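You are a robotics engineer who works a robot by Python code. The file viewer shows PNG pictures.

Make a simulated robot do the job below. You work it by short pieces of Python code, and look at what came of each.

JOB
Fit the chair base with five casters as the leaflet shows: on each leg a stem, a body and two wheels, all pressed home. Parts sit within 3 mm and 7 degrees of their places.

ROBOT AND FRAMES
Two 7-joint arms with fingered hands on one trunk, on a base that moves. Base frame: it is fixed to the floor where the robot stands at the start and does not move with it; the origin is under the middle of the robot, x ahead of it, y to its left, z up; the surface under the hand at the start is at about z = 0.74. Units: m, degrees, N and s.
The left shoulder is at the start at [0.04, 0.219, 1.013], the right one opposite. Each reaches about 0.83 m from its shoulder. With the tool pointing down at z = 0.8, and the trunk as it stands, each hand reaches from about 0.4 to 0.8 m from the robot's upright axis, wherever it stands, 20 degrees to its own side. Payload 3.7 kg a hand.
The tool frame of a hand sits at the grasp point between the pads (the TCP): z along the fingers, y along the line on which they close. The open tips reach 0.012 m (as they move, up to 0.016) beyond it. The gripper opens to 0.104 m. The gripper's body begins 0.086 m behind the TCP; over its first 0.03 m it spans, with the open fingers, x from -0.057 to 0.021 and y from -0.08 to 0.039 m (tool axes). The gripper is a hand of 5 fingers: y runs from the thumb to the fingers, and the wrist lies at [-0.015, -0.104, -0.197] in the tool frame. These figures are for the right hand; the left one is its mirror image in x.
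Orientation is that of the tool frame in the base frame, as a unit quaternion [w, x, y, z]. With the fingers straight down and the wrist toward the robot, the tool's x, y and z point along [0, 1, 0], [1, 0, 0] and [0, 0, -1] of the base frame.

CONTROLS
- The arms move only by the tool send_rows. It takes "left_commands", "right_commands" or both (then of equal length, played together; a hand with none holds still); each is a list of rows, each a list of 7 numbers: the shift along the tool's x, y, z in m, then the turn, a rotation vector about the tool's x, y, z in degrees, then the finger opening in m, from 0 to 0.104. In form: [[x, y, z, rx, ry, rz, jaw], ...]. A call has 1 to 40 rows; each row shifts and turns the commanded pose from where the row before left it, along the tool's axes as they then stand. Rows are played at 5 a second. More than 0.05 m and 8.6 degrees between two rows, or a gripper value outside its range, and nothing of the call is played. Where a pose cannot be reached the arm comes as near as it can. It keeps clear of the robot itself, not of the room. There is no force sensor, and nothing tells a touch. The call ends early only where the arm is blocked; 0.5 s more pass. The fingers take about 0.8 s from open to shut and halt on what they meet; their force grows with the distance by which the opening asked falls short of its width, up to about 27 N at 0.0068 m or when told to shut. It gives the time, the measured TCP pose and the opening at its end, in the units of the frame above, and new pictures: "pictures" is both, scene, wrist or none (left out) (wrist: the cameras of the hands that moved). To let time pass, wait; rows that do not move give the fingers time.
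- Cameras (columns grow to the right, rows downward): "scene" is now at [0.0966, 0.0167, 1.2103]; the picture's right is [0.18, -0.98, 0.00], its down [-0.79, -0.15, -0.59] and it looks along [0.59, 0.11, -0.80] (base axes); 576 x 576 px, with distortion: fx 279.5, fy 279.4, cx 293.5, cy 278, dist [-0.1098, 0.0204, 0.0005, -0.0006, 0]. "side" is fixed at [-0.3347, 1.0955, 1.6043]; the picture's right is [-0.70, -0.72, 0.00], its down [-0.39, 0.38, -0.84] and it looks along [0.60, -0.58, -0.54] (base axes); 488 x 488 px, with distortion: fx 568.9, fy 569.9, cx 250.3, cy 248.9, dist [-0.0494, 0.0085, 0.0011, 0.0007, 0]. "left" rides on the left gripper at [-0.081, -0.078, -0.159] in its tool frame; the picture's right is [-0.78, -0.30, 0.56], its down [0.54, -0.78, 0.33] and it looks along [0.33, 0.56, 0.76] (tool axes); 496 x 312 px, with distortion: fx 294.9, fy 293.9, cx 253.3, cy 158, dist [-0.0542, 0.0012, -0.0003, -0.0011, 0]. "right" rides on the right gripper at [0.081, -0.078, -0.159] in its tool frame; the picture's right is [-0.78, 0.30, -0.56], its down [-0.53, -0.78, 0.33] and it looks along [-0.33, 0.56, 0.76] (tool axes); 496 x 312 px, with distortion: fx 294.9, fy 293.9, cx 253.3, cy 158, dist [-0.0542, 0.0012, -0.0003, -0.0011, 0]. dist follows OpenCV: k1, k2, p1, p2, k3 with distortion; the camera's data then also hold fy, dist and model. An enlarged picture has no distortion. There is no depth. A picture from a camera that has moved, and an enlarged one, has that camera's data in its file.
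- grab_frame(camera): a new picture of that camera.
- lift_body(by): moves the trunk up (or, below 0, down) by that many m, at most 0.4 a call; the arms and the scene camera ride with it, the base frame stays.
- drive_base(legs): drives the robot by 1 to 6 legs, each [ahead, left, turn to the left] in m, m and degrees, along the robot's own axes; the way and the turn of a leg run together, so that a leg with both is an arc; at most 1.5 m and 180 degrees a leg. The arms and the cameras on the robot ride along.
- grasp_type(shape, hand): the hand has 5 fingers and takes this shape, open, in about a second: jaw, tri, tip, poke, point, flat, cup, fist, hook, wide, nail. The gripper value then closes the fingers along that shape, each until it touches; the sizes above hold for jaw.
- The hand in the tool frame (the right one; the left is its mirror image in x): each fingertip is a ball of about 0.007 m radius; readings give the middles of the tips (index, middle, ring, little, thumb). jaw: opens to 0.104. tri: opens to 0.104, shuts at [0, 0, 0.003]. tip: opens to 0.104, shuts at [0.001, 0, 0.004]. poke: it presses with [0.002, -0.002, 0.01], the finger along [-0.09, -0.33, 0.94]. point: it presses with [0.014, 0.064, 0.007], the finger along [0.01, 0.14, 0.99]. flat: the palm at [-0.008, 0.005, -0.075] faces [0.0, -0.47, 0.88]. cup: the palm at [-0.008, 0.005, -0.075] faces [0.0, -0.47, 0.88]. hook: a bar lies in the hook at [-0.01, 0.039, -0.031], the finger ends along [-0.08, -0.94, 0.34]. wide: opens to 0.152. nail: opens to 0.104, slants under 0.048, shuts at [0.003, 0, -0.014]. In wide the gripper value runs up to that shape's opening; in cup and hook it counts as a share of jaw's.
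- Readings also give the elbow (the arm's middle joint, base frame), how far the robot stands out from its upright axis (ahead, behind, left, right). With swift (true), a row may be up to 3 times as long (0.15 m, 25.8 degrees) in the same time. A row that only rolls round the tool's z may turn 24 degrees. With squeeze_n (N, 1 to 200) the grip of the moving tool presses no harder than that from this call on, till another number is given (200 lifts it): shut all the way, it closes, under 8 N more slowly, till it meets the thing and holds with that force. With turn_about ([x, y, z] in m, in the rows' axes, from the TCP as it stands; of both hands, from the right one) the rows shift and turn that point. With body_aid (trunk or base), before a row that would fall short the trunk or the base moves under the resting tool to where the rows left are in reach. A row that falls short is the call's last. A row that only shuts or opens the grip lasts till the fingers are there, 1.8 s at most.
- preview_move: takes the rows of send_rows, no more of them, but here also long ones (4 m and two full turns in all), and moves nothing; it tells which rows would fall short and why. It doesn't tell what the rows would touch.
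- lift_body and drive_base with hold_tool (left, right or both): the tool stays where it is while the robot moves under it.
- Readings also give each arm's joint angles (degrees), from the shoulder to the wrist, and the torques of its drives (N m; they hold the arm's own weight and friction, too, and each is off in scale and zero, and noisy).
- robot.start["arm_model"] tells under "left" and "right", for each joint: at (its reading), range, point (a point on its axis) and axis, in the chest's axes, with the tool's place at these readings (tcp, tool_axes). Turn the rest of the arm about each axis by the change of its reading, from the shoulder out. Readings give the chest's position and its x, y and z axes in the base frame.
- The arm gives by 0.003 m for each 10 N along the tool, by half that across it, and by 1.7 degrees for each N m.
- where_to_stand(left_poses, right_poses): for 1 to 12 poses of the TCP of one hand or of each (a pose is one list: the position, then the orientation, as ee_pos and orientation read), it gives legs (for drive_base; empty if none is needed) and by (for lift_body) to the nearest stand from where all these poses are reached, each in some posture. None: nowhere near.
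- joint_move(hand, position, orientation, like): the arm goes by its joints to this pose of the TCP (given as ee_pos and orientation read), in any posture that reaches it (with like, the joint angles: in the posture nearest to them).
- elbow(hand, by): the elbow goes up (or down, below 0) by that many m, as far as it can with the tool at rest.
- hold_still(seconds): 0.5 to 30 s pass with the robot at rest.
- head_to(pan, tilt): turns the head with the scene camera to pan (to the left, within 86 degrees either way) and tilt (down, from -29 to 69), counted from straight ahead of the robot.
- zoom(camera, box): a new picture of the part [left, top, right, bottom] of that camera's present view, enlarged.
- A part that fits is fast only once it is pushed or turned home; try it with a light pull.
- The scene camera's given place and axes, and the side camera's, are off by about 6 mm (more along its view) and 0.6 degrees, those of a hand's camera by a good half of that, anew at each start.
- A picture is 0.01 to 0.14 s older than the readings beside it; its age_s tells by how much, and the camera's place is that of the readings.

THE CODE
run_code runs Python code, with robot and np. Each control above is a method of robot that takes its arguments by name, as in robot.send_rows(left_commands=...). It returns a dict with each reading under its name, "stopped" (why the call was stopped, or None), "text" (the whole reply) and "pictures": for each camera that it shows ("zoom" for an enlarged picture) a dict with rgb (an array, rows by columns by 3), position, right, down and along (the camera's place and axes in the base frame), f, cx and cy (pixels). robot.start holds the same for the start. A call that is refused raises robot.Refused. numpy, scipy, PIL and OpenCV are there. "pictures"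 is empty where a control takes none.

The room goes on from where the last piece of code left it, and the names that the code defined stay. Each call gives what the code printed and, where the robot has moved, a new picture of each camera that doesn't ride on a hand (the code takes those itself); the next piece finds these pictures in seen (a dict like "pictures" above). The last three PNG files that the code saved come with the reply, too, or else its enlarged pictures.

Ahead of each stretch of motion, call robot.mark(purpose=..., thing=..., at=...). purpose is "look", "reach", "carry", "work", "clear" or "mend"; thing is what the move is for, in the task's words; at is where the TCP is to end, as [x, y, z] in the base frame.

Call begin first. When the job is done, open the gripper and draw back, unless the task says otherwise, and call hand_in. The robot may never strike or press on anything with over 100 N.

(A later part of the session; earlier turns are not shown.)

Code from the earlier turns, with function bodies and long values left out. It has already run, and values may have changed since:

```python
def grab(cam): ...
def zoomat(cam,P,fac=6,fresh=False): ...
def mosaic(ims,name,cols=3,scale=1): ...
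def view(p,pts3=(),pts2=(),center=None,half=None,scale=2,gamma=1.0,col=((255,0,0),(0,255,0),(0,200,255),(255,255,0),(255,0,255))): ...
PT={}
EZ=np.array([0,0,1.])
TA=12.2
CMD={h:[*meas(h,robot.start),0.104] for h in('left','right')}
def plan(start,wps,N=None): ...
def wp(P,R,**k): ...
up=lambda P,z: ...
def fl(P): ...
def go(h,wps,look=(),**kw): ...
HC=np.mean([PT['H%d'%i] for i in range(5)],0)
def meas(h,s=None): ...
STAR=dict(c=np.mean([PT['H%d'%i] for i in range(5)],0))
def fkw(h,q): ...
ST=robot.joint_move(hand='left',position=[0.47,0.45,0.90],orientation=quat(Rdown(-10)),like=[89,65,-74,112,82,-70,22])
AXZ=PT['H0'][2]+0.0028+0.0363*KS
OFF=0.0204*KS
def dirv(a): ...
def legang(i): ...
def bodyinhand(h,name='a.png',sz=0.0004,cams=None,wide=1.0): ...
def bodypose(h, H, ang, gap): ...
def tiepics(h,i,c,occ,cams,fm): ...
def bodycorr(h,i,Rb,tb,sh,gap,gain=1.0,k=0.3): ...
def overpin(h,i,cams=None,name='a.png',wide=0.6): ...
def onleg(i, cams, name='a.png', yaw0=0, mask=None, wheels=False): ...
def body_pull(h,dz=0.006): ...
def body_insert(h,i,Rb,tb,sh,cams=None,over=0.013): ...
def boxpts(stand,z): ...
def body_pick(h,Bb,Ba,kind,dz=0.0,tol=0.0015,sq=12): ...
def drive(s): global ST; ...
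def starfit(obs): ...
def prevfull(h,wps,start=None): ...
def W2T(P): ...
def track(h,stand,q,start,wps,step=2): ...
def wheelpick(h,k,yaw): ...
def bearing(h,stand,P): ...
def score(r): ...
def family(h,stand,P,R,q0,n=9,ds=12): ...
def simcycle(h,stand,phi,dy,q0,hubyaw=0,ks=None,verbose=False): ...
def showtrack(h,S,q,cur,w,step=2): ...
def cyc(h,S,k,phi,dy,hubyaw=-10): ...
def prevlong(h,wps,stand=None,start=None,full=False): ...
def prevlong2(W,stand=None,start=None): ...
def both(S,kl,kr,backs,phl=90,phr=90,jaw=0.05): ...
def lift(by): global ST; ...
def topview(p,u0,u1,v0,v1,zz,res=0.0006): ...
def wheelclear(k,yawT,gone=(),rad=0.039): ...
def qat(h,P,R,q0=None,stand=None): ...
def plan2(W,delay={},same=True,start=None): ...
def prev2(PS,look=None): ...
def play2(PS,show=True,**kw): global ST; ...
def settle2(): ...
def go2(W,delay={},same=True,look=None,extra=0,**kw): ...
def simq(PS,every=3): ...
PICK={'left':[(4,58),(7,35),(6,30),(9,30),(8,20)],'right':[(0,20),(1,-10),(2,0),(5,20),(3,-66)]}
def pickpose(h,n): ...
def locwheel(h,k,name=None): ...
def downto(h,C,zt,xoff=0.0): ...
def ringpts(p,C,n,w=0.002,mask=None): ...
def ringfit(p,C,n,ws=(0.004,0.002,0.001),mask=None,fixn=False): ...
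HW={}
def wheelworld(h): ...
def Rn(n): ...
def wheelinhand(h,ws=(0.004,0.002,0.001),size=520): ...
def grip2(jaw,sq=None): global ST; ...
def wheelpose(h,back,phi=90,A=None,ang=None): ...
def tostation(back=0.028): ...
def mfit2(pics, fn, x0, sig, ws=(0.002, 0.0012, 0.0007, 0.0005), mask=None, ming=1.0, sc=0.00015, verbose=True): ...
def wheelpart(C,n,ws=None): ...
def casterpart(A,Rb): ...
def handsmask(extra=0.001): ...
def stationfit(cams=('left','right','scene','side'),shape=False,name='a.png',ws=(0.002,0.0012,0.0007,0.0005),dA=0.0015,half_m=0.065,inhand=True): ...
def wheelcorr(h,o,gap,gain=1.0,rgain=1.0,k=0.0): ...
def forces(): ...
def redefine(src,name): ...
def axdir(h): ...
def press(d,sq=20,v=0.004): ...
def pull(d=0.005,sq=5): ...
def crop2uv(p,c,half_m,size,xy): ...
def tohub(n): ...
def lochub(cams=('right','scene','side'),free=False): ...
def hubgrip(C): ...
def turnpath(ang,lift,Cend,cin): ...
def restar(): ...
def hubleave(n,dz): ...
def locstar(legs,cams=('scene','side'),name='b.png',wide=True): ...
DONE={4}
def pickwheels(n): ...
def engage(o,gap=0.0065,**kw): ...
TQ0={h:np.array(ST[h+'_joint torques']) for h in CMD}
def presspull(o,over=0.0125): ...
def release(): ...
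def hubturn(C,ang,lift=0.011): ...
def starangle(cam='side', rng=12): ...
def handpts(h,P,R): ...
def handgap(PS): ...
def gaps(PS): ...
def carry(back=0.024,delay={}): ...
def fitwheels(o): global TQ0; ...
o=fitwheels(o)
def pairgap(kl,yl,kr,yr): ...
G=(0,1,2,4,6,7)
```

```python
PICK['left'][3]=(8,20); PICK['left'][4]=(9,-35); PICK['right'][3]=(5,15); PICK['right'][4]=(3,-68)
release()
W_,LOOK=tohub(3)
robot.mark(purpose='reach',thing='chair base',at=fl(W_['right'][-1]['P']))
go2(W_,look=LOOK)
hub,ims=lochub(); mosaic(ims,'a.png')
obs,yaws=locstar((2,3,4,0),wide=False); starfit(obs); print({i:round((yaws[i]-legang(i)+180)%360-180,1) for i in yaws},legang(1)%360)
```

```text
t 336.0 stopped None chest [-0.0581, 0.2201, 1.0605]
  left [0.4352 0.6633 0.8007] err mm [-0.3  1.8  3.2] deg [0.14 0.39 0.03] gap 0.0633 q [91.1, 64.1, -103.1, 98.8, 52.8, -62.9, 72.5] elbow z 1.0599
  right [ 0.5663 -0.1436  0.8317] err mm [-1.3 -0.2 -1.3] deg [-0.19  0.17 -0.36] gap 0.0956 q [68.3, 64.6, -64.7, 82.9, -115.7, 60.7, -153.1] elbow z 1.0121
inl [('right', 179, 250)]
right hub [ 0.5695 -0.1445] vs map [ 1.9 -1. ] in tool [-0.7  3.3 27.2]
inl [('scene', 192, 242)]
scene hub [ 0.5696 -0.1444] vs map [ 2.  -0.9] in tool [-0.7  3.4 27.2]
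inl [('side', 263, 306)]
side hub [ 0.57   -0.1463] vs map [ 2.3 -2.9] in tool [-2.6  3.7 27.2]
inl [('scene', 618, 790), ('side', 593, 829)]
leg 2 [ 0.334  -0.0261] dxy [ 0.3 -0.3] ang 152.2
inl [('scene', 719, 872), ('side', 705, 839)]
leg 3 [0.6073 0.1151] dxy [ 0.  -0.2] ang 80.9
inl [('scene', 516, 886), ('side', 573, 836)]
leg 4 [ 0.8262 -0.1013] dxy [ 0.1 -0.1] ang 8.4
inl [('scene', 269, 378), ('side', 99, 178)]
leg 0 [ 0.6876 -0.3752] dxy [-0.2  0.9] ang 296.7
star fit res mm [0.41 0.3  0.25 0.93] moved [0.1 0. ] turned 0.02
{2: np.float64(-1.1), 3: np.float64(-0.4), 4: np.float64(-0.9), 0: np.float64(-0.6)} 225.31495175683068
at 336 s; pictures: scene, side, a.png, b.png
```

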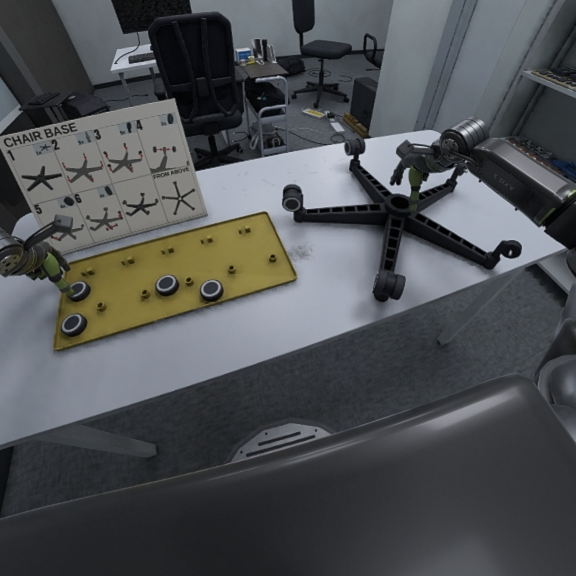

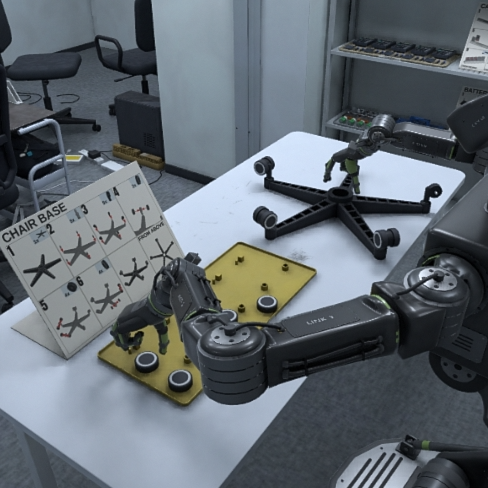

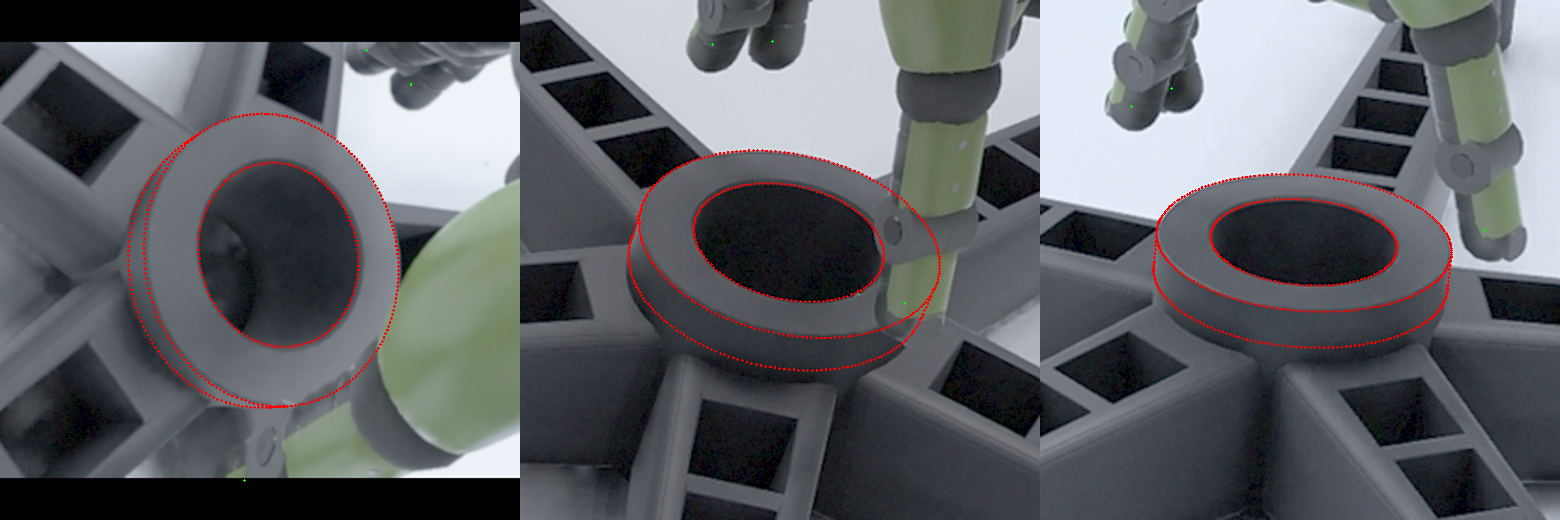

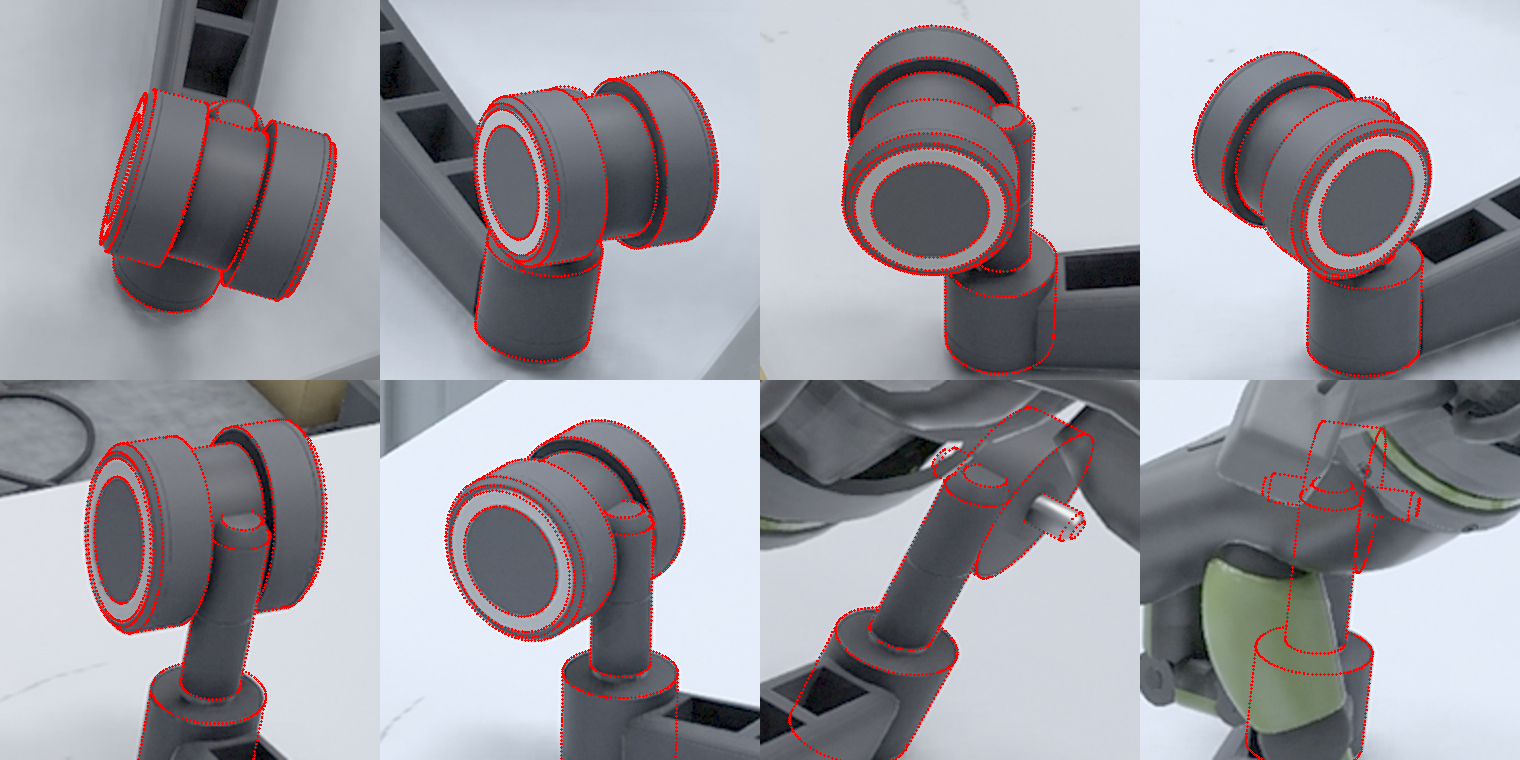

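```python
C=np.mean([hub[k] for k in hub],0); hubturn(C,-70)
STAR['a']-=70; STAR['c'][:2]=0.568,-0.144; restar(); d=(starangle('side')+starangle('scene'))/2; print('angle off',d)
STAR['a']+=d; restar(); print(legang(1)%360)
pts=[np.array([PT['H%d'%i] for i in range(5)])]
mosaic([view(zoomat('scene',HC,2.2),pts,scale=1.3),view(zoomat('side',HC,2.2),pts,scale=1.5)],'a.png')
```

```text
t 337.2 stopped None chest [-0.058, 0.2201, 1.0605]
  right [ 0.568  -0.1445  0.8023] err mm [-1.8 -0.1 -1.2] deg [-0.21  0.32 -0.43] gap 0.0961 q [65.4, 63.9, -65.6, 81.2, -116.8, 56.8, -152.9] elbow z 1.0084
hub in tool [-0.6  1.7 -2.2]
t 338.7 stopped None chest [-0.0581, 0.22, 1.0605]
  right [ 0.5676 -0.1448  0.8022] err mm [-2.2 -0.4 -1.3] deg [-0.22  0.34 -0.41] gap 0.0712 q [65.4, 63.9, -65.6, 81.3, -116.7, 56.8, -152.9] elbow z 1.0049
[[0.0091, 0.0429, 0.0036], [-0.0089, 0.042, 0.0042], [-0.0246, -0.0071, -0.0585], [-0.036, -0.0076, -0.0643], [-0.0006, -0.0424, 0.002]]
t 343.2 stopped None chest [-0.0553, 0.2169, 1.0603]
  right [ 0.5698 -0.1456  0.8064] err mm [ 0.4 -1.7 -8. ] deg [ 0.25 -0.04 -0.05] gap 0.0711 q [70.5, 46.5, -66.8, 73.1, -142.1, 99.4, -84.1] elbow z 0.9891
F [-2.4838  2.2261 25.8753] [[0.01, 0.0421, 0.0038], [-0.0081, 0.0416, 0.0031], [-0.0252, -0.0053, -0.0639], [-0.0377, -0.0058, -0.0703], [-0.0013, -0.043, 0.004]]
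angle off 1.173675441207997
156.48862719803867
at 343 s; pictures: scene, side, a.png
```

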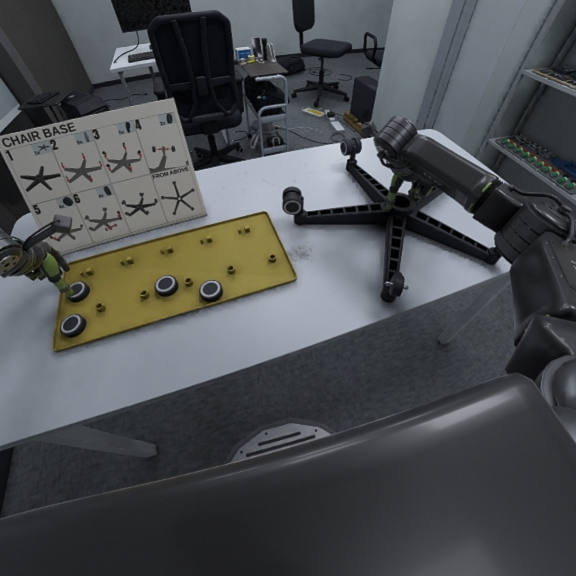

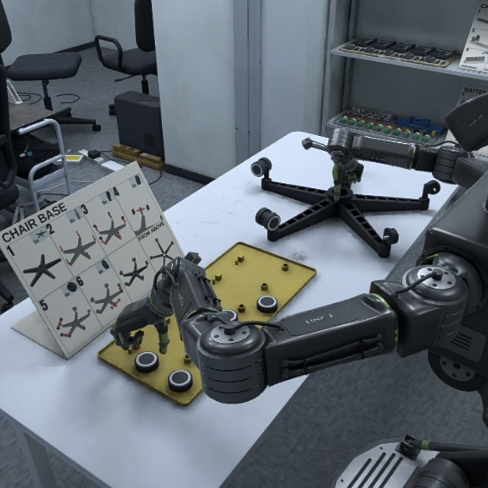

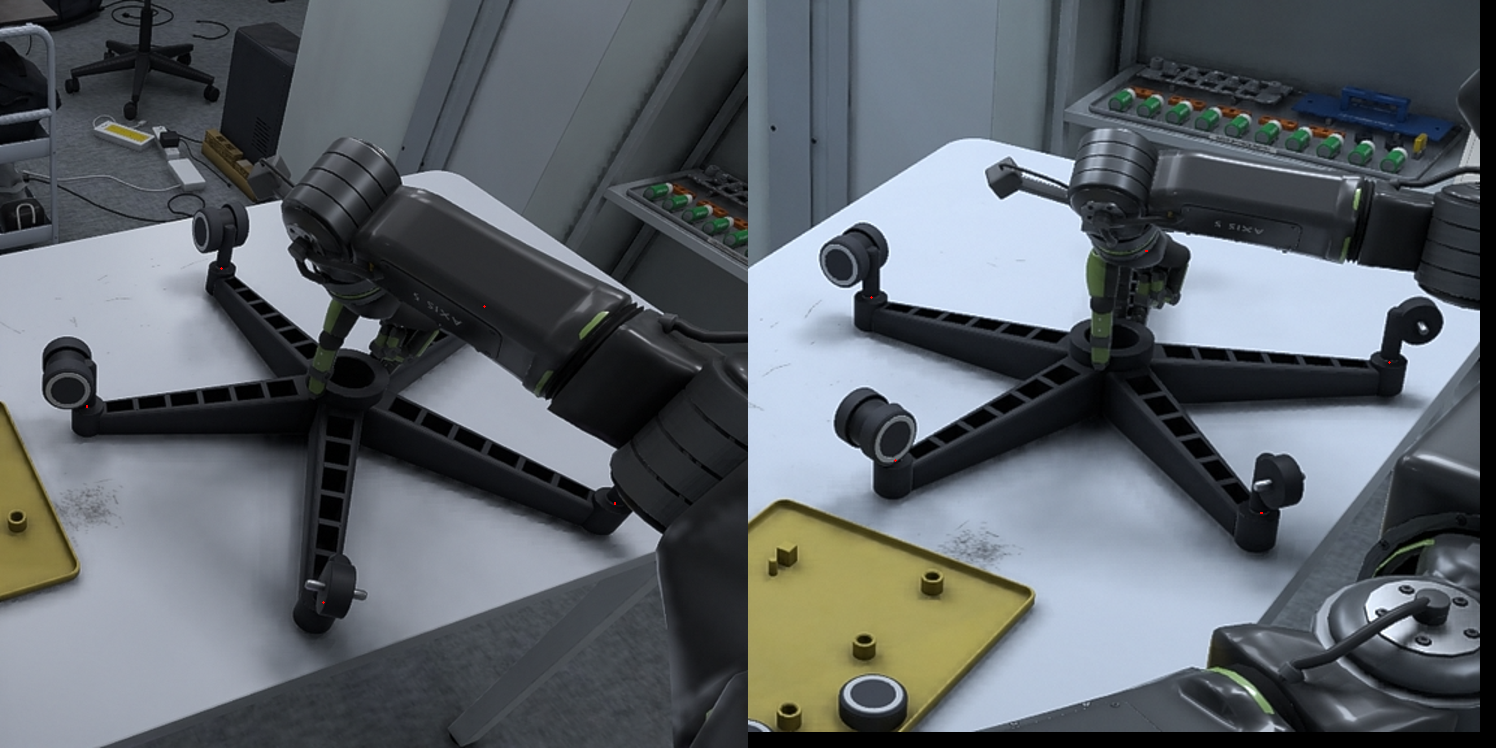

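```python
def towheel(n):
    P,R,_=CMD['right']; Pr,Rr=pickpose('right',n)
    w=[wp(np.r_[P[:2],0.89],R,r=0.05),wp(up(Pr,0.13),Rr,jaw=0.062,r=0.05,w=8.2),wp(up(Pr,0.04),Rr)]
    PS={'right':plan(CMD['right'],w)}; PS['left']=[tuple(CMD['left'])]*len(PS['right']); print('hand gap',min(gaps(PS)))
    robot.mark(purpose='reach',thing='wheel',at=fl(up(Pr,0.04)))
    go('right',w,look=[wp(Pr,Rr)]); grab('left')
hubleave(5,0.0115)
obs,yaws=locstar((1,2,3)); starfit(obs); AX=dict(A=np.r_[obs[1],AXZ]+dirv(yaws[1])*OFF+[0.0005,-0.001,0],ang=yaws[1]); print(AX,legang(1)%360)
ims,out=onleg(1,('side',),None)
towheel(3)
```

```text
inl [('scene', 251, 384), ('side', 261, 424)]
leg 1 [ 0.3309 -0.0394] dxy [3.  0.1] ang 157.6
inl [('scene', 739, 876), ('side', 718, 828)]
leg 2 [0.5964 0.1156] dxy [ 3.2 -1.1] ang 83.3
inl [('scene', 609, 889), ('side', 566, 863)]
leg 3 [ 0.826  -0.0894] dxy [ 2.4 -2. ] ang 11.6
star fit res mm [0.29 0.15 0.14] moved [ 2.3 -0.9] turned -0.23
{'A': array([ 0.3124, -0.0326,  0.8138]), 'ang': np.float64(-202.3973033535621)} 156.25395134815867
side leg 1 dxy [ 0.4 -0.7] body gap -0.27 mm (+-0.11) yaw 0.6
hand gap (42, 0, 3)
t 350.7 stopped None chest [-0.0574, 0.2227, 1.0561]
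  right [0.4236 0.4454 0.7963] err mm [ 0.8 -1.  -1.2] deg [-0.07 -0.11  0.05] gap 0.0631 q [81.5, -5.0, -91.0, 76.5, -132.1, 71.3, -112.1] elbow z 1.0115
at 351 s; pictures: scene, side, b.png
```

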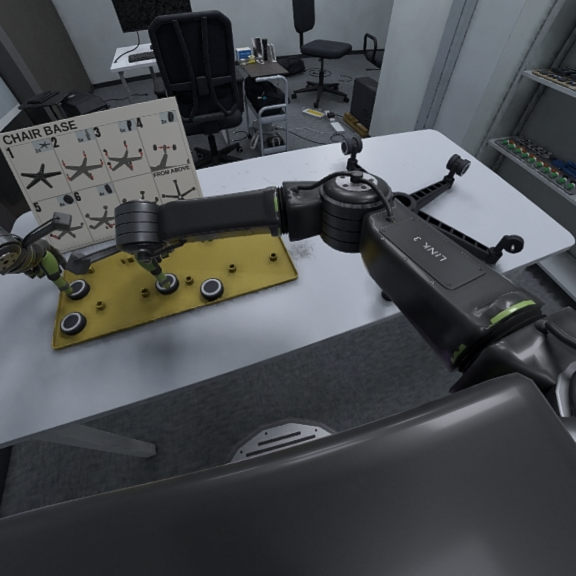

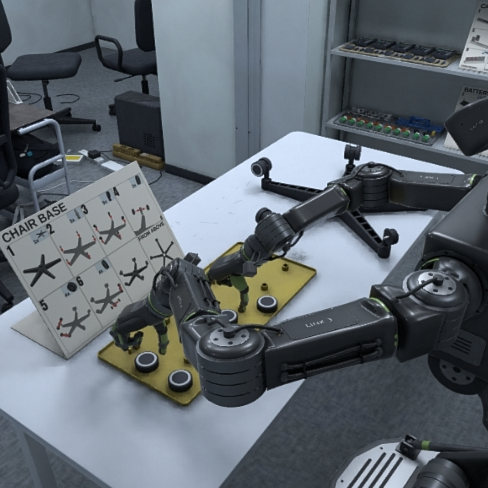

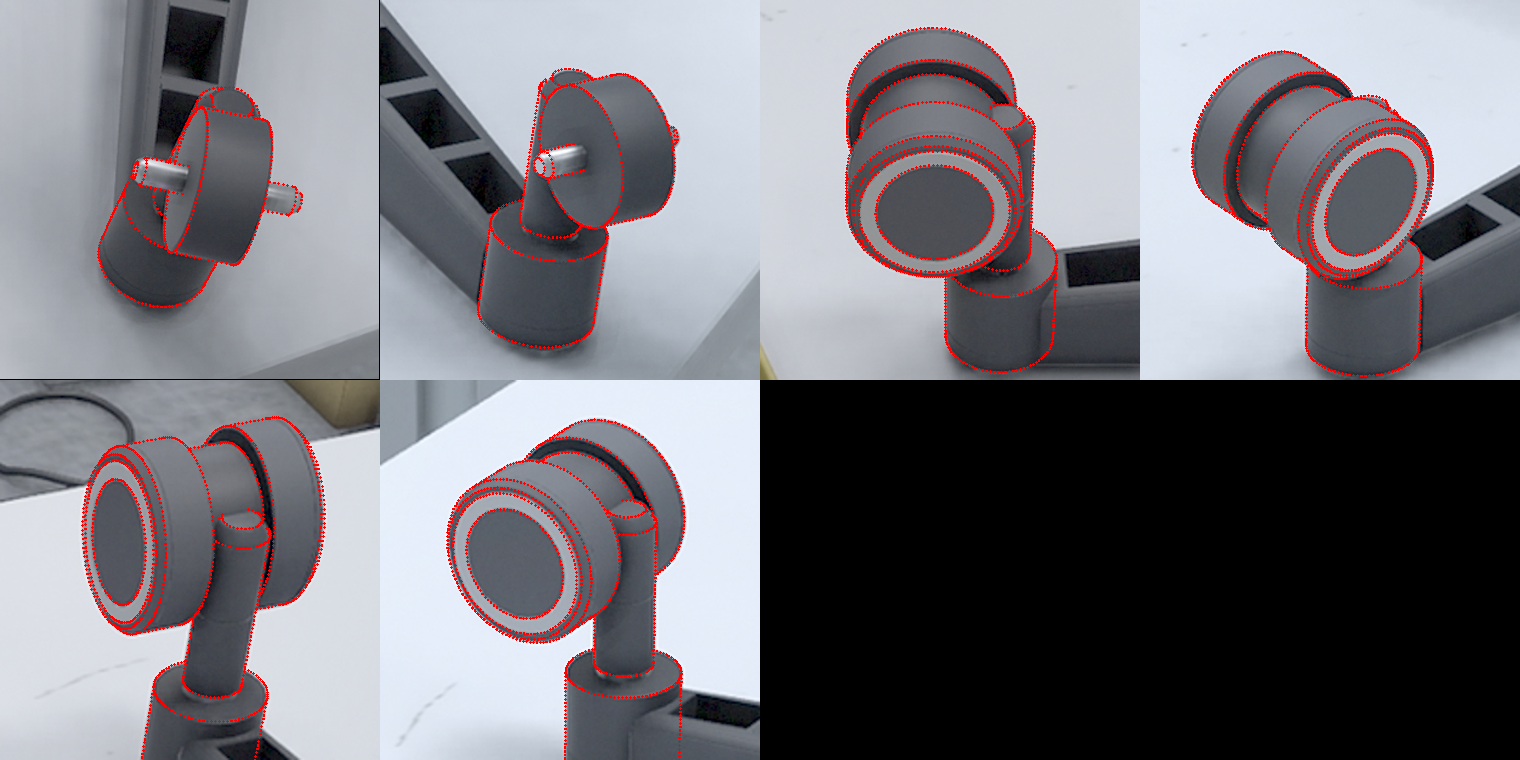

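```python
def downto(h,C,zt,xoff=0.0):
    P,R=meas(h); Pc,Rc=CMD[h][:2]; tgt=np.r_[(C-R@[xoff,0,0])[:2],zt]; return Pc+(tgt-P)+0.45*(P-Pc)*[1,1,0.5],Rc
ok=pickwheels(3)
```

```text
left wheel 8 vs map [-1.   0.7  0. ] r 16.59 in tool [-2.5  0.1 39.5]
right wheel 5 vs map [ 1.2 -1.8  0. ] r 16.69 in tool [-0.9 -0.1 34.7]
t 352.4 stopped None chest [-0.0572, 0.2223, 1.0625]
  left [0.4352 0.6614 0.7562] err mm [-1.6  0.2  1.5] deg [0.1  0.43 0.11] gap 0.064 q [86.7, 62.1, -105.5, 96.8, 48.1, -58.5, 77.3] elbow z 1.0482
  right [0.4232 0.4468 0.7583] err mm [-1.2  0.8 -1.7] deg [0.03 0.06 0.01] gap 0.0631 q [77.5, -5.6, -94.4, 73.7, -135.6, 67.1, -110.7] elbow z 0.9967
left wheel in tool [-0.2  0.  -3.9] tilt deg [ 0.3 -0.2] world n [0.002 0.001 1.   ] inl 176/180 rms 0.051 bias -0.02
right wheel in tool [ 0.5 -2.1 -5.5] tilt deg [-0.4 -0. ] world n [ 0.004 -0.008  1.   ] inl 117/180 rms 0.068 bias 0.13
t 353.7 stopped None chest [-0.0574, 0.2221, 1.0625]
  left [0.4353 0.6611 0.7567] err mm [-1.6 -0.   2. ] deg [0.13 0.4  0.08] gap 0.0422 q [86.8, 62.0, -105.5, 96.8, 48.1, -58.5, 77.3] elbow z 1.0482
  right [0.4233 0.4467 0.7582] err mm [-1.1  0.7 -1.8] deg [0.03 0.06 0.02] gap 0.0434 q [77.5, -5.6, -94.4, 73.6, -135.6, 67.0, -110.8] elbow z 0.9967
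[[-0.0091, 0.0267, 0.0038], [0.0093, 0.0274, 0.0042], [0.0248, -0.0071, -0.0568], [0.036, -0.0086, -0.0628], [0.0, -0.0313, 0.0032]] [[0.0091, 0.0264, 0.0039], [-0.0096, 0.0277, 0.0048], [-0.0252, -0.0064, -0.0568], [-0.0357, -0.0082, -0.0634], [0.0007, -0.0308, 0.0035]]
left wheel in tool [-0.1 -2.2 -3.6] tilt deg [-0.   0.2] world n [ 0.01  -0.001  1.   ] inl 169/180 rms 0.051 bias -0.02
right wheel in tool [ 1.2 -1.8 -6.5] tilt deg [-0.9  0.6] world n [ 0.018 -0.009  1.   ] inl 136/180 rms 0.077 bias 0.15
at 354 s; pictures: scene, side, a.png
```

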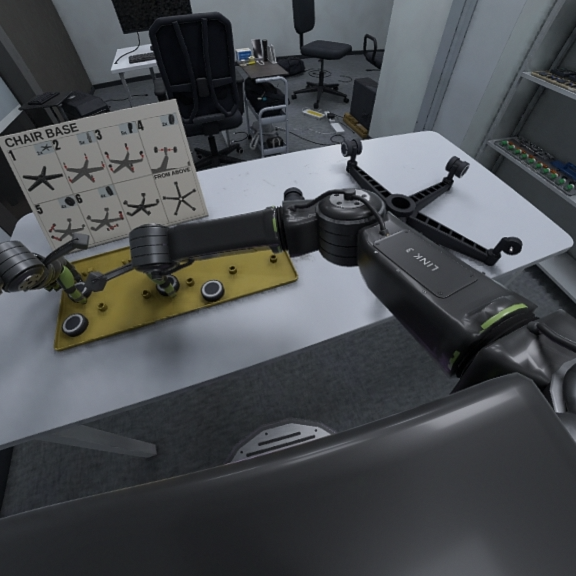

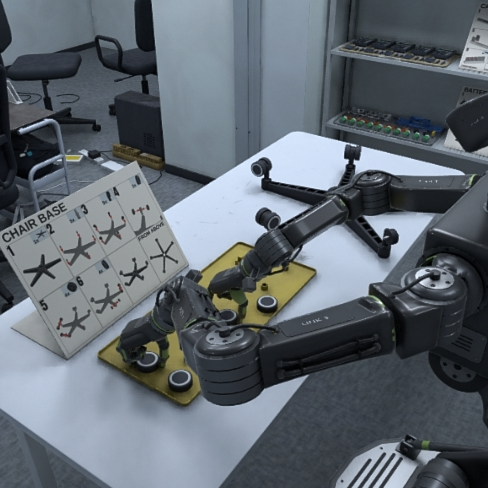

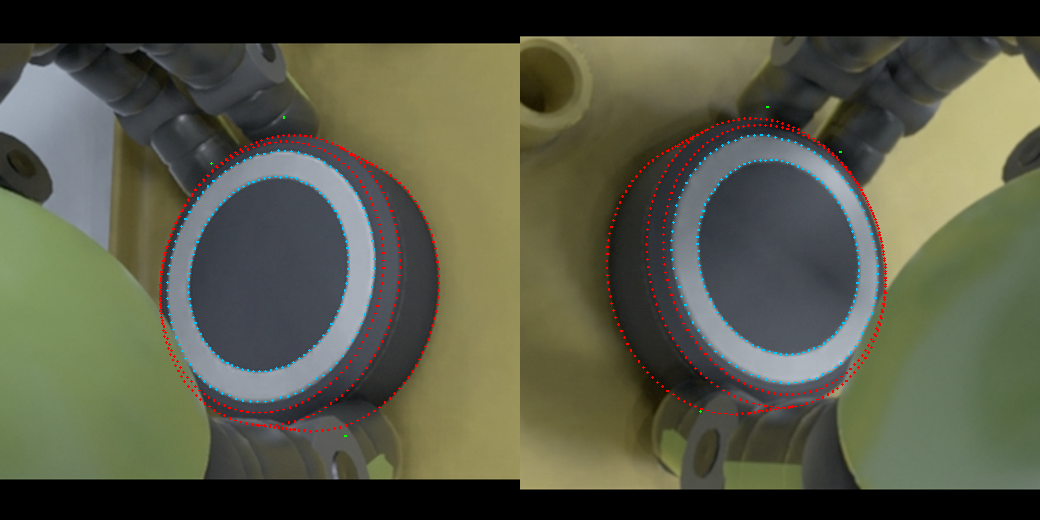

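```python
HW['right']=(HW['right'][0]+[0,0,0.001],EZ*-1+[-0.003,0.01,0])
g=gaps(plan2(tostation(0.024),delay={'left':1})); print(min(g[:-4]))
if min(g[:-4])[0]>15: o=carry(delay={'left':1})
```

```text
(43, 0, 3)
t 360.2 stopped None chest [-0.058, 0.2176, 1.0641]
  left [0.3307 0.0093 0.8129] err mm [ 0.8 -0.7  1.3] deg [0.4  0.26 0.22] gap 0.0413 q [67.1, -0.7, -85.7, 70.9, 112.7, -55.5, 116.1] elbow z 0.9436
  right [ 0.2934 -0.0745  0.81  ] err mm [-1.2 -1.5 -2. ] deg [ 0.02 -0.05 -0.05] gap 0.0411 q [56.1, 106.7, -95.7, 117.2, -24.2, 36.9, -105.9] elbow z 1.1026
left wheel in tool [ 0.2 -1.8 -3.7] tilt deg [-0.7  0.2] world n [0.389 0.921 0.004] inl 160/178 rms 0.059 bias -0.03
right wheel in tool [ 0.6 -1.4 -4.8] tilt deg [0.7 0.7] world n [-0.367 -0.93  -0.002] inl 155/174 rms 0.056 bias -0.05
inl [('left', 624, 734), ('right', 569, 692), ('scene', 695, 827), ('side', 636, 755)]
caster moved [-0.1 -0.4 -0.2] ang 157.5 tilt [0.6 0.7] z 0.8136 | cams {'left': [-1.5, 0.5, -1.9], 'right': [-0.3, 1.6, 2.5], 'scene': [0.5, -1.6, -0.9], 'side': [0.1, -1.0, -0.0]}
  left hole vs axle: out 1.0 up -1.0 | gap to disc 24.1 | face tilt out -0.3 up 0.2 sd [0.34 0.39 0.28] vs hand [-0.5  0.3  0.6]
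  right hole vs axle: out 2.2 up -0.0 | gap to disc 23.1 | face tilt out -0.4 up 1.0 sd [0.34 0.4  0.28] vs hand [-0.7  0.1  1. ]
at 360 s; pictures: scene, side, a.png
```

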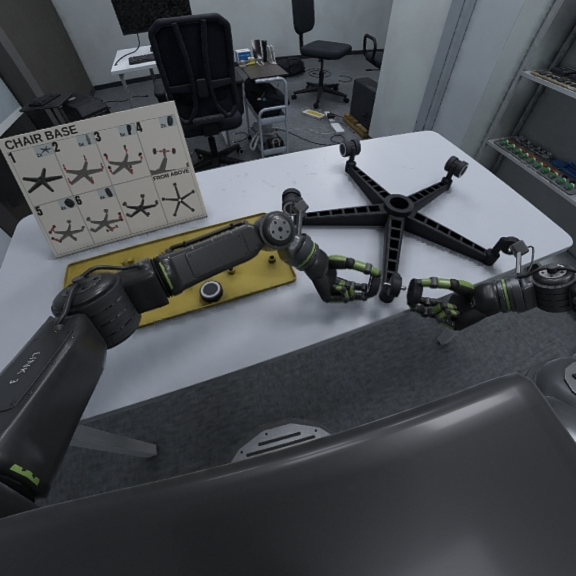

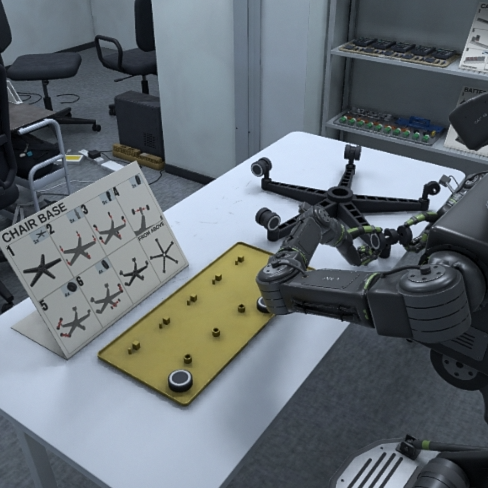

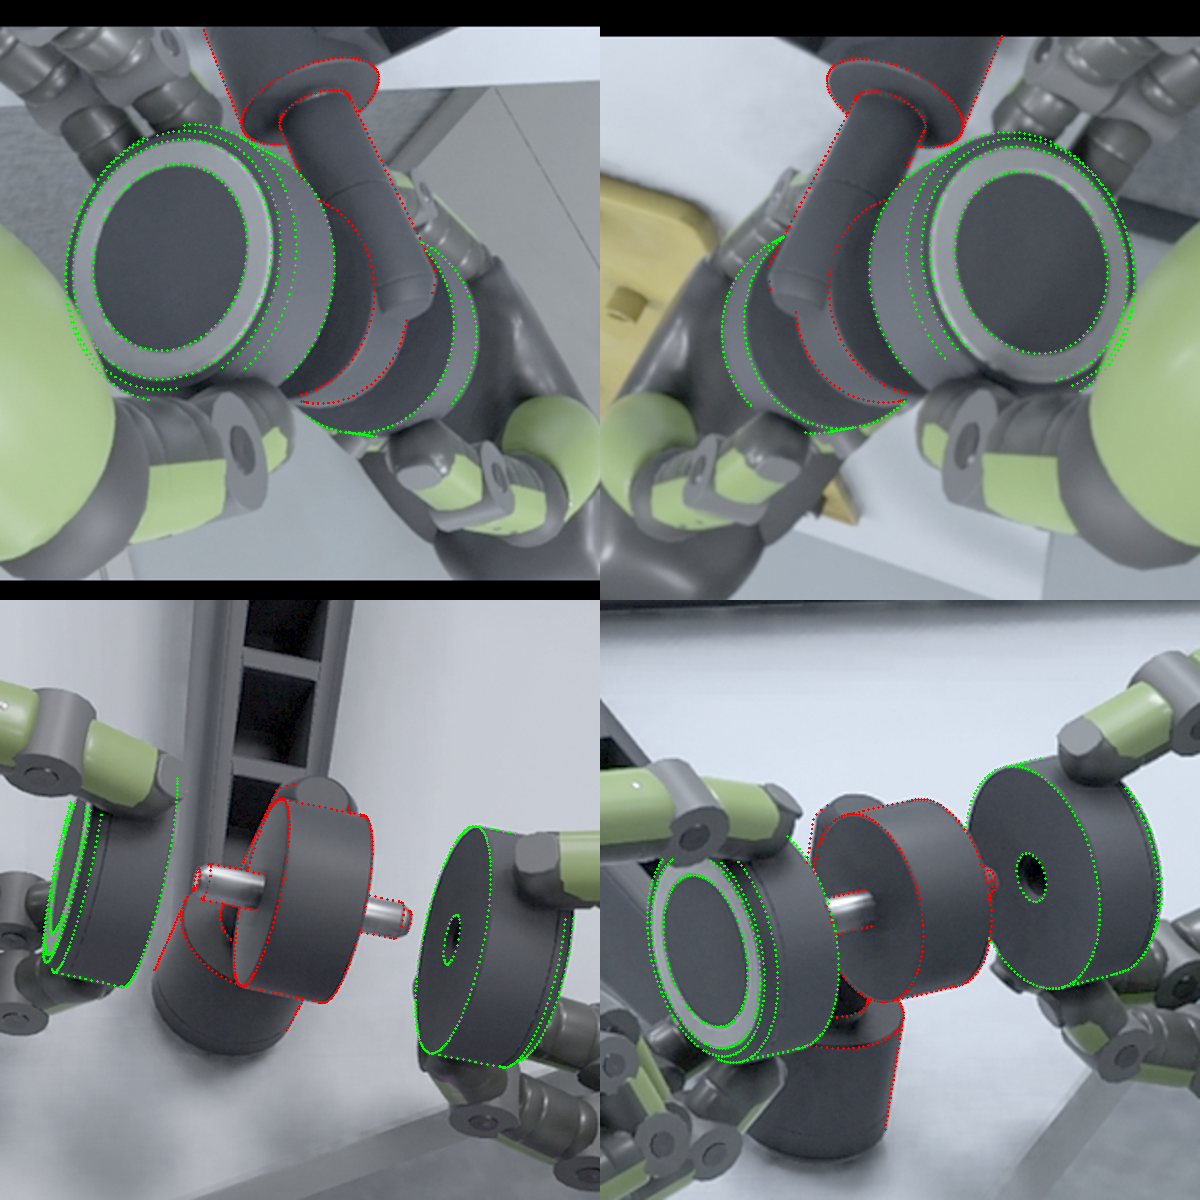

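```python
o=fitwheels(o)
```

```text
t 361.8 stopped None chest [-0.058, 0.2175, 1.0641]
  left [ 0.3243 -0.0076  0.8129] err mm [ 0.1 -0.8  0.3] deg [0.52 0.16 0.  ] gap 0.0408 q [67.0, -3.1, -86.0, 69.8, 111.9, -54.7, 117.4] elbow z 0.9442
  right [ 0.3015 -0.0607  0.8111] err mm [-1.2 -2.3 -0.6] deg [-0.03  0.24 -0.29] gap 0.0409 q [55.6, 104.9, -94.7, 118.5, -25.0, 34.0, -103.6] elbow z 1.0976
F (out,axle,up) {'left': [-2.4, 3.3, -2.4], 'right': [0.9, 2.0, 2.5]}
left wheel in tool [ 0.2 -2.2 -3.7] tilt deg [0.9 0.3] world n [0.363 0.932 0.003] inl 154/180 rms 0.057 bias -0.02
right wheel in tool [ 0.6 -1.6 -4.8] tilt deg [-0.4  0.6] world n [-0.393 -0.92  -0.008] inl 156/175 rms 0.067 bias -0.04
inl [('left', 555, 613), ('right', 501, 574), ('scene', 584, 655), ('side', 595, 656)]
caster moved [-0.1 -0.   0.1] ang 157.7 tilt [0.7 1. ] z 0.8137 | cams {'left': [-1.6, 0.2, -1.4], 'right': [-0.5, 2.3, 1.4], 'scene': [0.9, -2.0, -1.4], 'side': [0.0, -1.1, 0.0]}
  left hole vs axle: out -0.4 up 0.1 | gap to disc 6.4 | face tilt out 1.3 up -0.1 sd [0.34 0.39 0.28] vs hand [0.4 0.2 0.7]
  right hole vs axle: out -0.2 up 0.3 | gap to disc 6.7 | face tilt out 1.5 up 0.4 sd [0.34 0.41 0.28] vs hand [-0.2  0.9 -1.2]
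t 363.1 stopped None chest [-0.0608, 0.217, 1.065]
  left [ 0.3225 -0.0151  0.8125] err mm [ 5.5  9.2 -0.1] deg [0.54 0.21 0.37] gap 0.039 q [66.7, -4.2, -86.1, 68.7, 111.3, -54.3, 117.9] elbow z 0.9432
  right [ 0.3041 -0.052   0.8104] err mm [ -5.8 -11.4  -1.2] deg [-0.15  0.33 -0.88] gap 0.0391 q [54.8, 103.8, -93.8, 119.2, -26.1, 32.0, -101.6] elbow z 1.0961
F (out,axle,up) {'left': [-1.9, 23.8, -5.1], 'right': [-2.6, -26.6, -2.4]}
[[-0.0091, 0.0243, 0.0035], [0.01, 0.0251, 0.0023], [0.0246, -0.0036, -0.0648], [0.0368, -0.006, -0.0696], [0.0018, -0.0329, 0.0026]] [[0.0083, 0.026, 0.0026], [-0.0094, 0.0245, 0.0023], [-0.0247, -0.0056, -0.0664], [-0.0374, -0.0061, -0.0712], [-0.0004, -0.032, 0.0032]]
left wheel in tool [ 0.7 -3.4 -5.7] tilt deg [-1.8  0.4] world n [0.401 0.916 0.002] inl 159/168 rms 0.059 bias -0.03
right wheel in tool [ 0.3 -2.9 -7. ] tilt deg [0.2 0.8] world n [-0.393 -0.919 -0.009] inl 145/170 rms 0.065 bias -0.04
inl [('left', 522, 577), ('right', 491, 561), ('scene', 461, 561), ('side', 497, 573)]
caster moved [-0.1  0.1  0.2] ang 159.3 tilt [-0.1  1.5] z 0.8140 | cams {'left': [-1.3, 1.1, -1.8], 'right': [0.1, 1.6, 0.7], 'scene': [0.7, -1.9, -1.4], 'side': [-0.1, -1.2, 0.1]}
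  left hole vs axle: out -0.5 up 0.4 | gap to disc 1.5 | face tilt out -2.8 up 0.8 sd [0.35 0.4  0.28] vs hand [ 0.5  1.2 -0.3]
  right hole vs axle: out 0.4 up -0.1 | gap to disc 0.4 | face tilt out 3.1 up -0.6 sd [0.34 0.41 0.28] vs hand [ 0.6 -0.7 -0.8]
NOT HOME
at 363 s; pictures: scene, side, c.png, b.png
```

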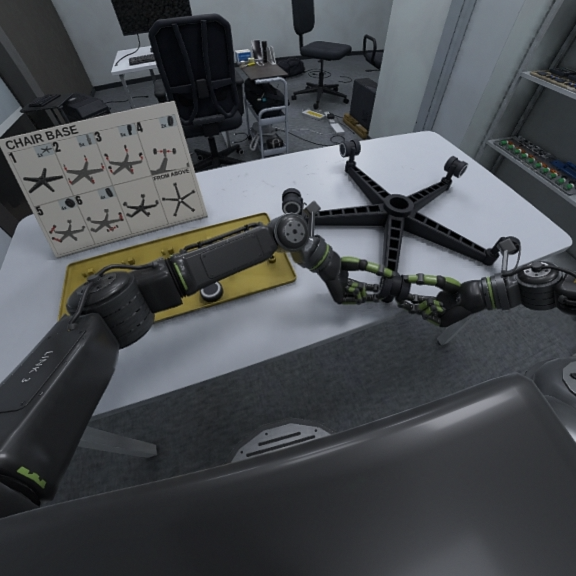

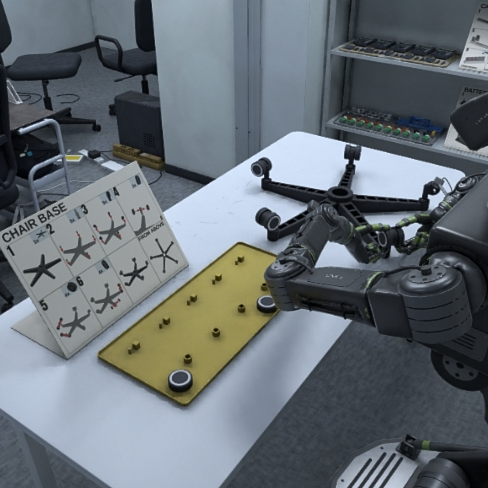

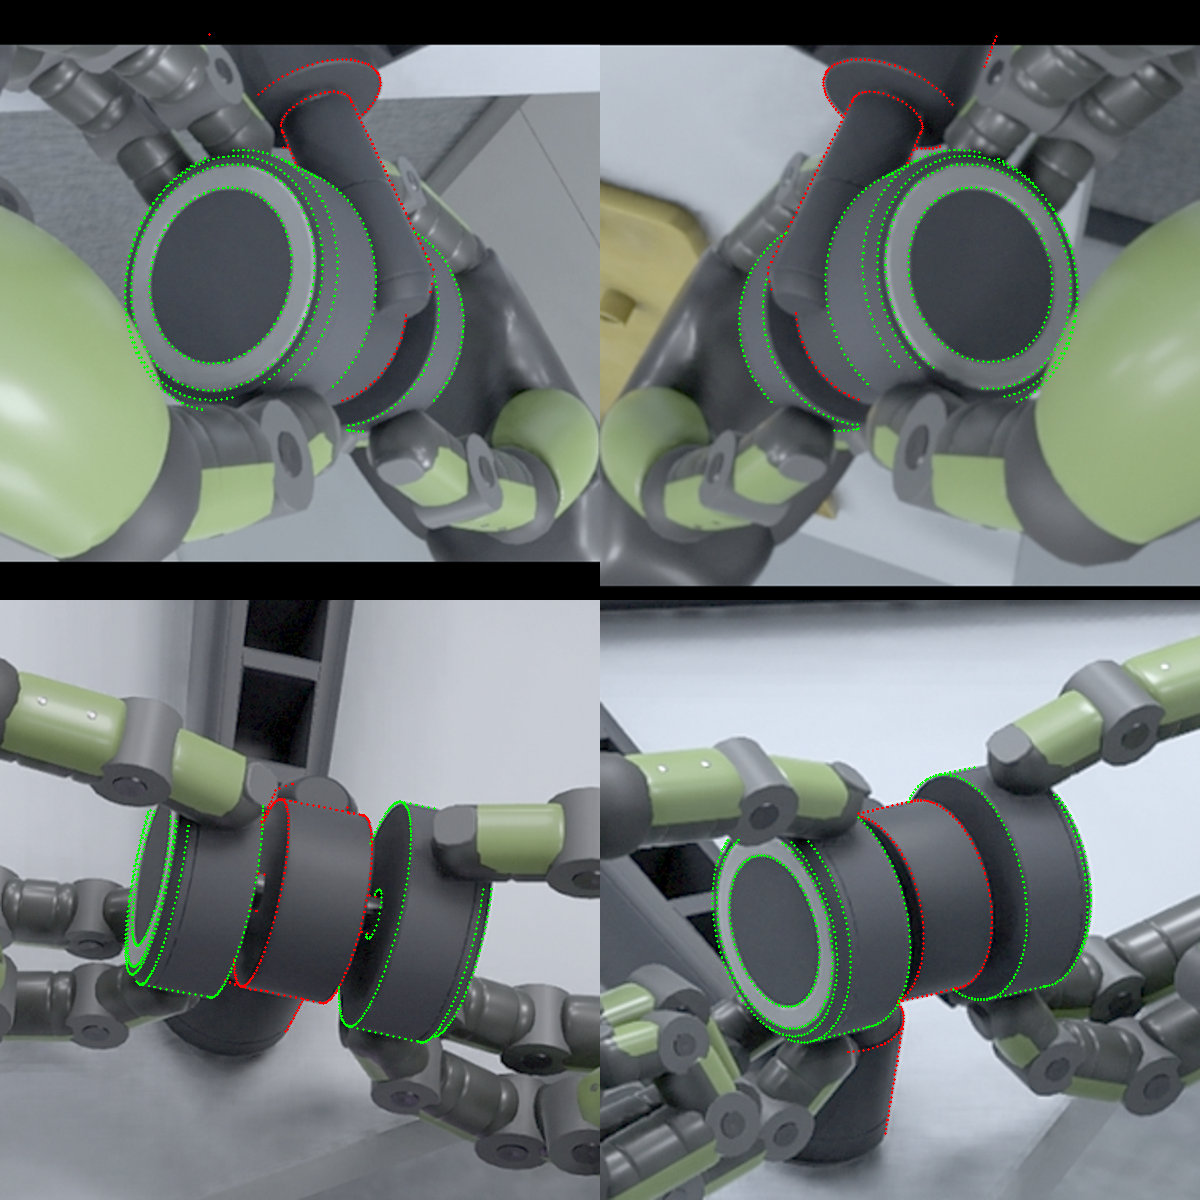

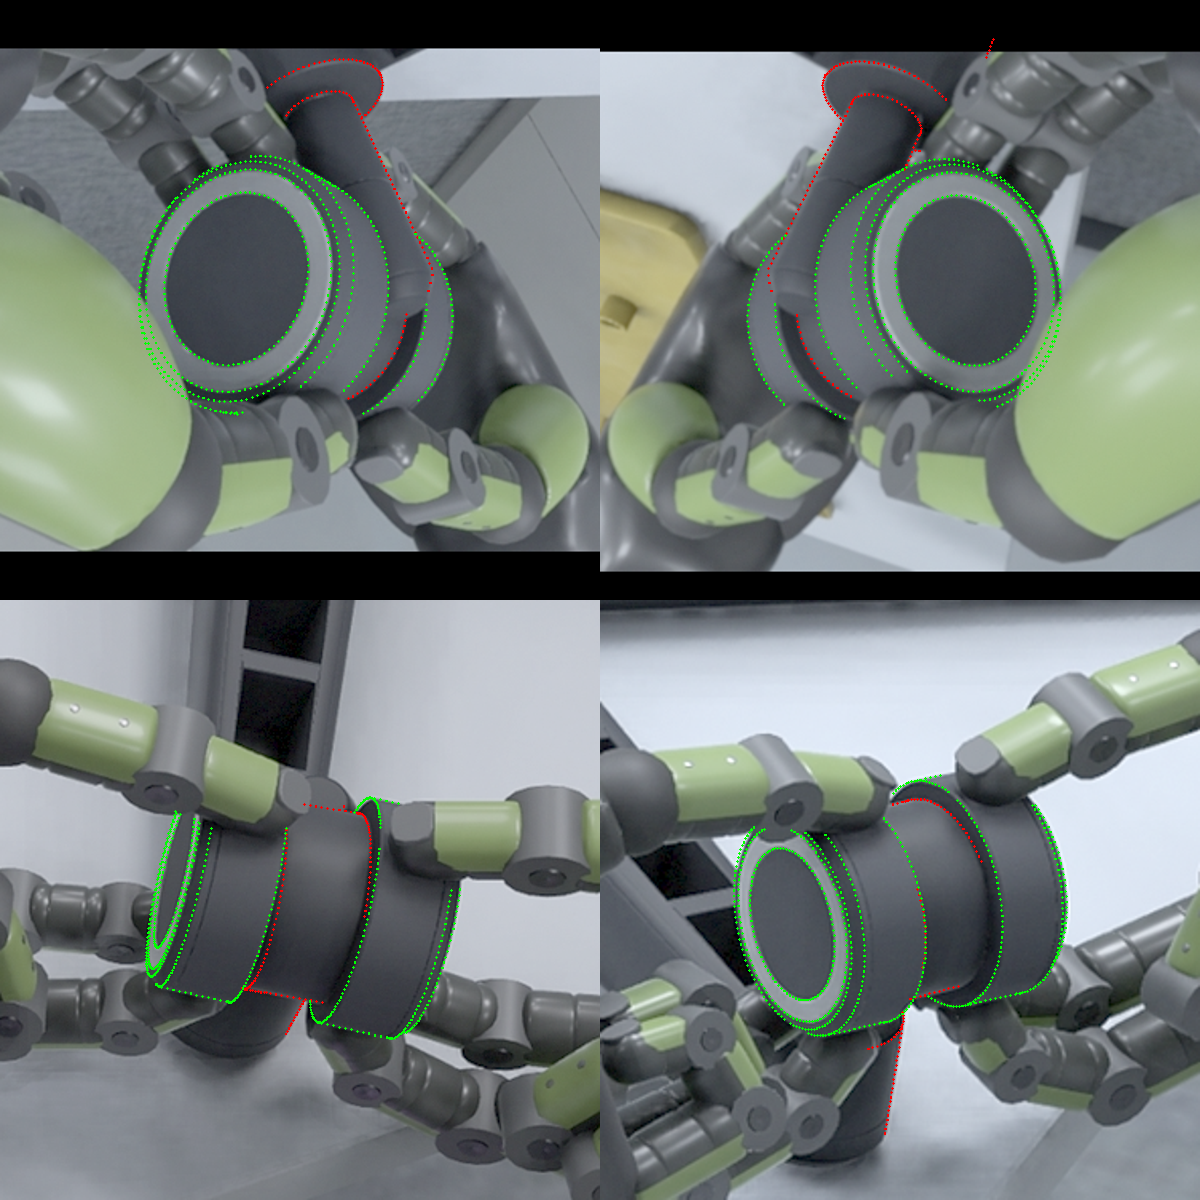

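```python
def refit(o,name='a.png'):
    n=o['left'][1]-o['right'][1]; AX['ang']=np.degrees(np.arctan2(n[1],n[0]))+90; AX['A']=(o['left'][0]+o['right'][0])/2
    return stationfit(ws=(0.001,0.0007,0.0005),name=name)
o=refit(o,'b.png')
if all(o[h+'_e'][1]<0.0014 for h in CMD):
    pull(); o=stationfit(ws=(0.002,0.0012,0.0007,0.0005))
```

```text
left wheel in tool [ 0.7 -3.4 -5.6] tilt deg [-1.8  0.3] world n [0.401 0.916 0.003] inl 151/169 rms 0.061 bias -0.02
right wheel in tool [ 0.5 -3.  -7.4] tilt deg [0.  0.9] world n [-0.395 -0.918 -0.012] inl 148/170 rms 0.063 bias -0.04
inl [('left', 530, 580), ('right', 501, 554), ('scene', 480, 574), ('side', 507, 581)]
caster moved [-0.   0.  -0.1] ang 156.0 tilt [0.8 1.1] z 0.8140 | cams {'left': [-1.4, 0.9, -1.9], 'right': [0.1, 1.8, 0.8], 'scene': [0.8, -2.1, -1.4], 'side': [-0.1, -1.2, 0.1]}
  left hole vs axle: out -0.0 up 0.2 | gap to disc 0.9 | face tilt out 0.7 up -0.2 sd [0.35 0.4  0.28] vs hand [0.3 0.3 0.1]
  right hole vs axle: out -0.2 up 0.2 | gap to disc 1.0 | face tilt out -0.3 up 0.3 sd [0.34 0.41 0.28] vs hand [-0.   0.5 -0.1]
t 364.4 stopped None chest [-0.058, 0.2165, 1.065]
  left [ 0.3225 -0.0128  0.8129] err mm [-0.9 -2.8  0.3] deg [ 0.41  0.28 -0.08] gap 0.041 q [66.7, -3.8, -85.9, 69.5, 111.3, -54.6, 117.8] elbow z 0.9413
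  right [ 0.3027 -0.0555  0.8116] err mm [-0.   1.4 -0.1] deg [ 0.2   0.25 -0.13] gap 0.041 q [55.2, 104.3, -94.3, 118.6, -24.9, 33.5, -103.5] elbow z 1.0954
F (out,axle,up) {'left': [-0.2, -1.0, -1.0], 'right': [-0.5, 6.0, 2.1]}
[[-0.0091, 0.0257, 0.0042], [0.0089, 0.0262, 0.0035], [0.0246, -0.0036, -0.0648], [0.0368, -0.006, -0.0696], [0.0004, -0.0321, 0.0024]] [[0.0093, 0.0254, 0.004], [-0.0088, 0.0258, 0.004], [-0.0247, -0.0056, -0.0664], [-0.0374, -0.0061, -0.0712], [0.0002, -0.0325, 0.0026]]
left wheel in tool [ 0.2 -2.9 -3.2] tilt deg [-0.4 -0.1] world n [0.386 0.922 0.008] inl 160/178 rms 0.057 bias -0.03
right wheel in tool [ 0.2 -2.2 -4.1] tilt deg [0.4 0.9] world n [-0.378 -0.926 -0.017] inl 150/174 rms 0.057 bias -0.03
inl [('left', 524, 587), ('right', 514, 575), ('scene', 509, 599), ('side', 514, 608)]
caster moved [-0.5 -0.5  0.1] ang 157.7 tilt [1.  0.8] z 0.8141 | cams {'left': [-2.0, 0.8, -1.5], 'right': [0.2, 1.7, 0.3], 'scene': [1.1, -2.1, -1.5], 'side': [-0.1, -1.1, 0.1]}
  left hole vs axle: out -0.1 up 0.2 | gap to disc 0.9 | face tilt out -0.1 up -0.2 sd [0.35 0.4  0.28] vs hand [-0.   0.4  0.6]
  right hole vs axle: out 0.0 up 0.1 | gap to disc 1.0 | face tilt out 0.5 up 0.2 sd [0.34 0.41 0.28] vs hand [ 0.2 -0.1 -0.7]
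at 364 s; pictures: scene, side, b.png, a.png
```

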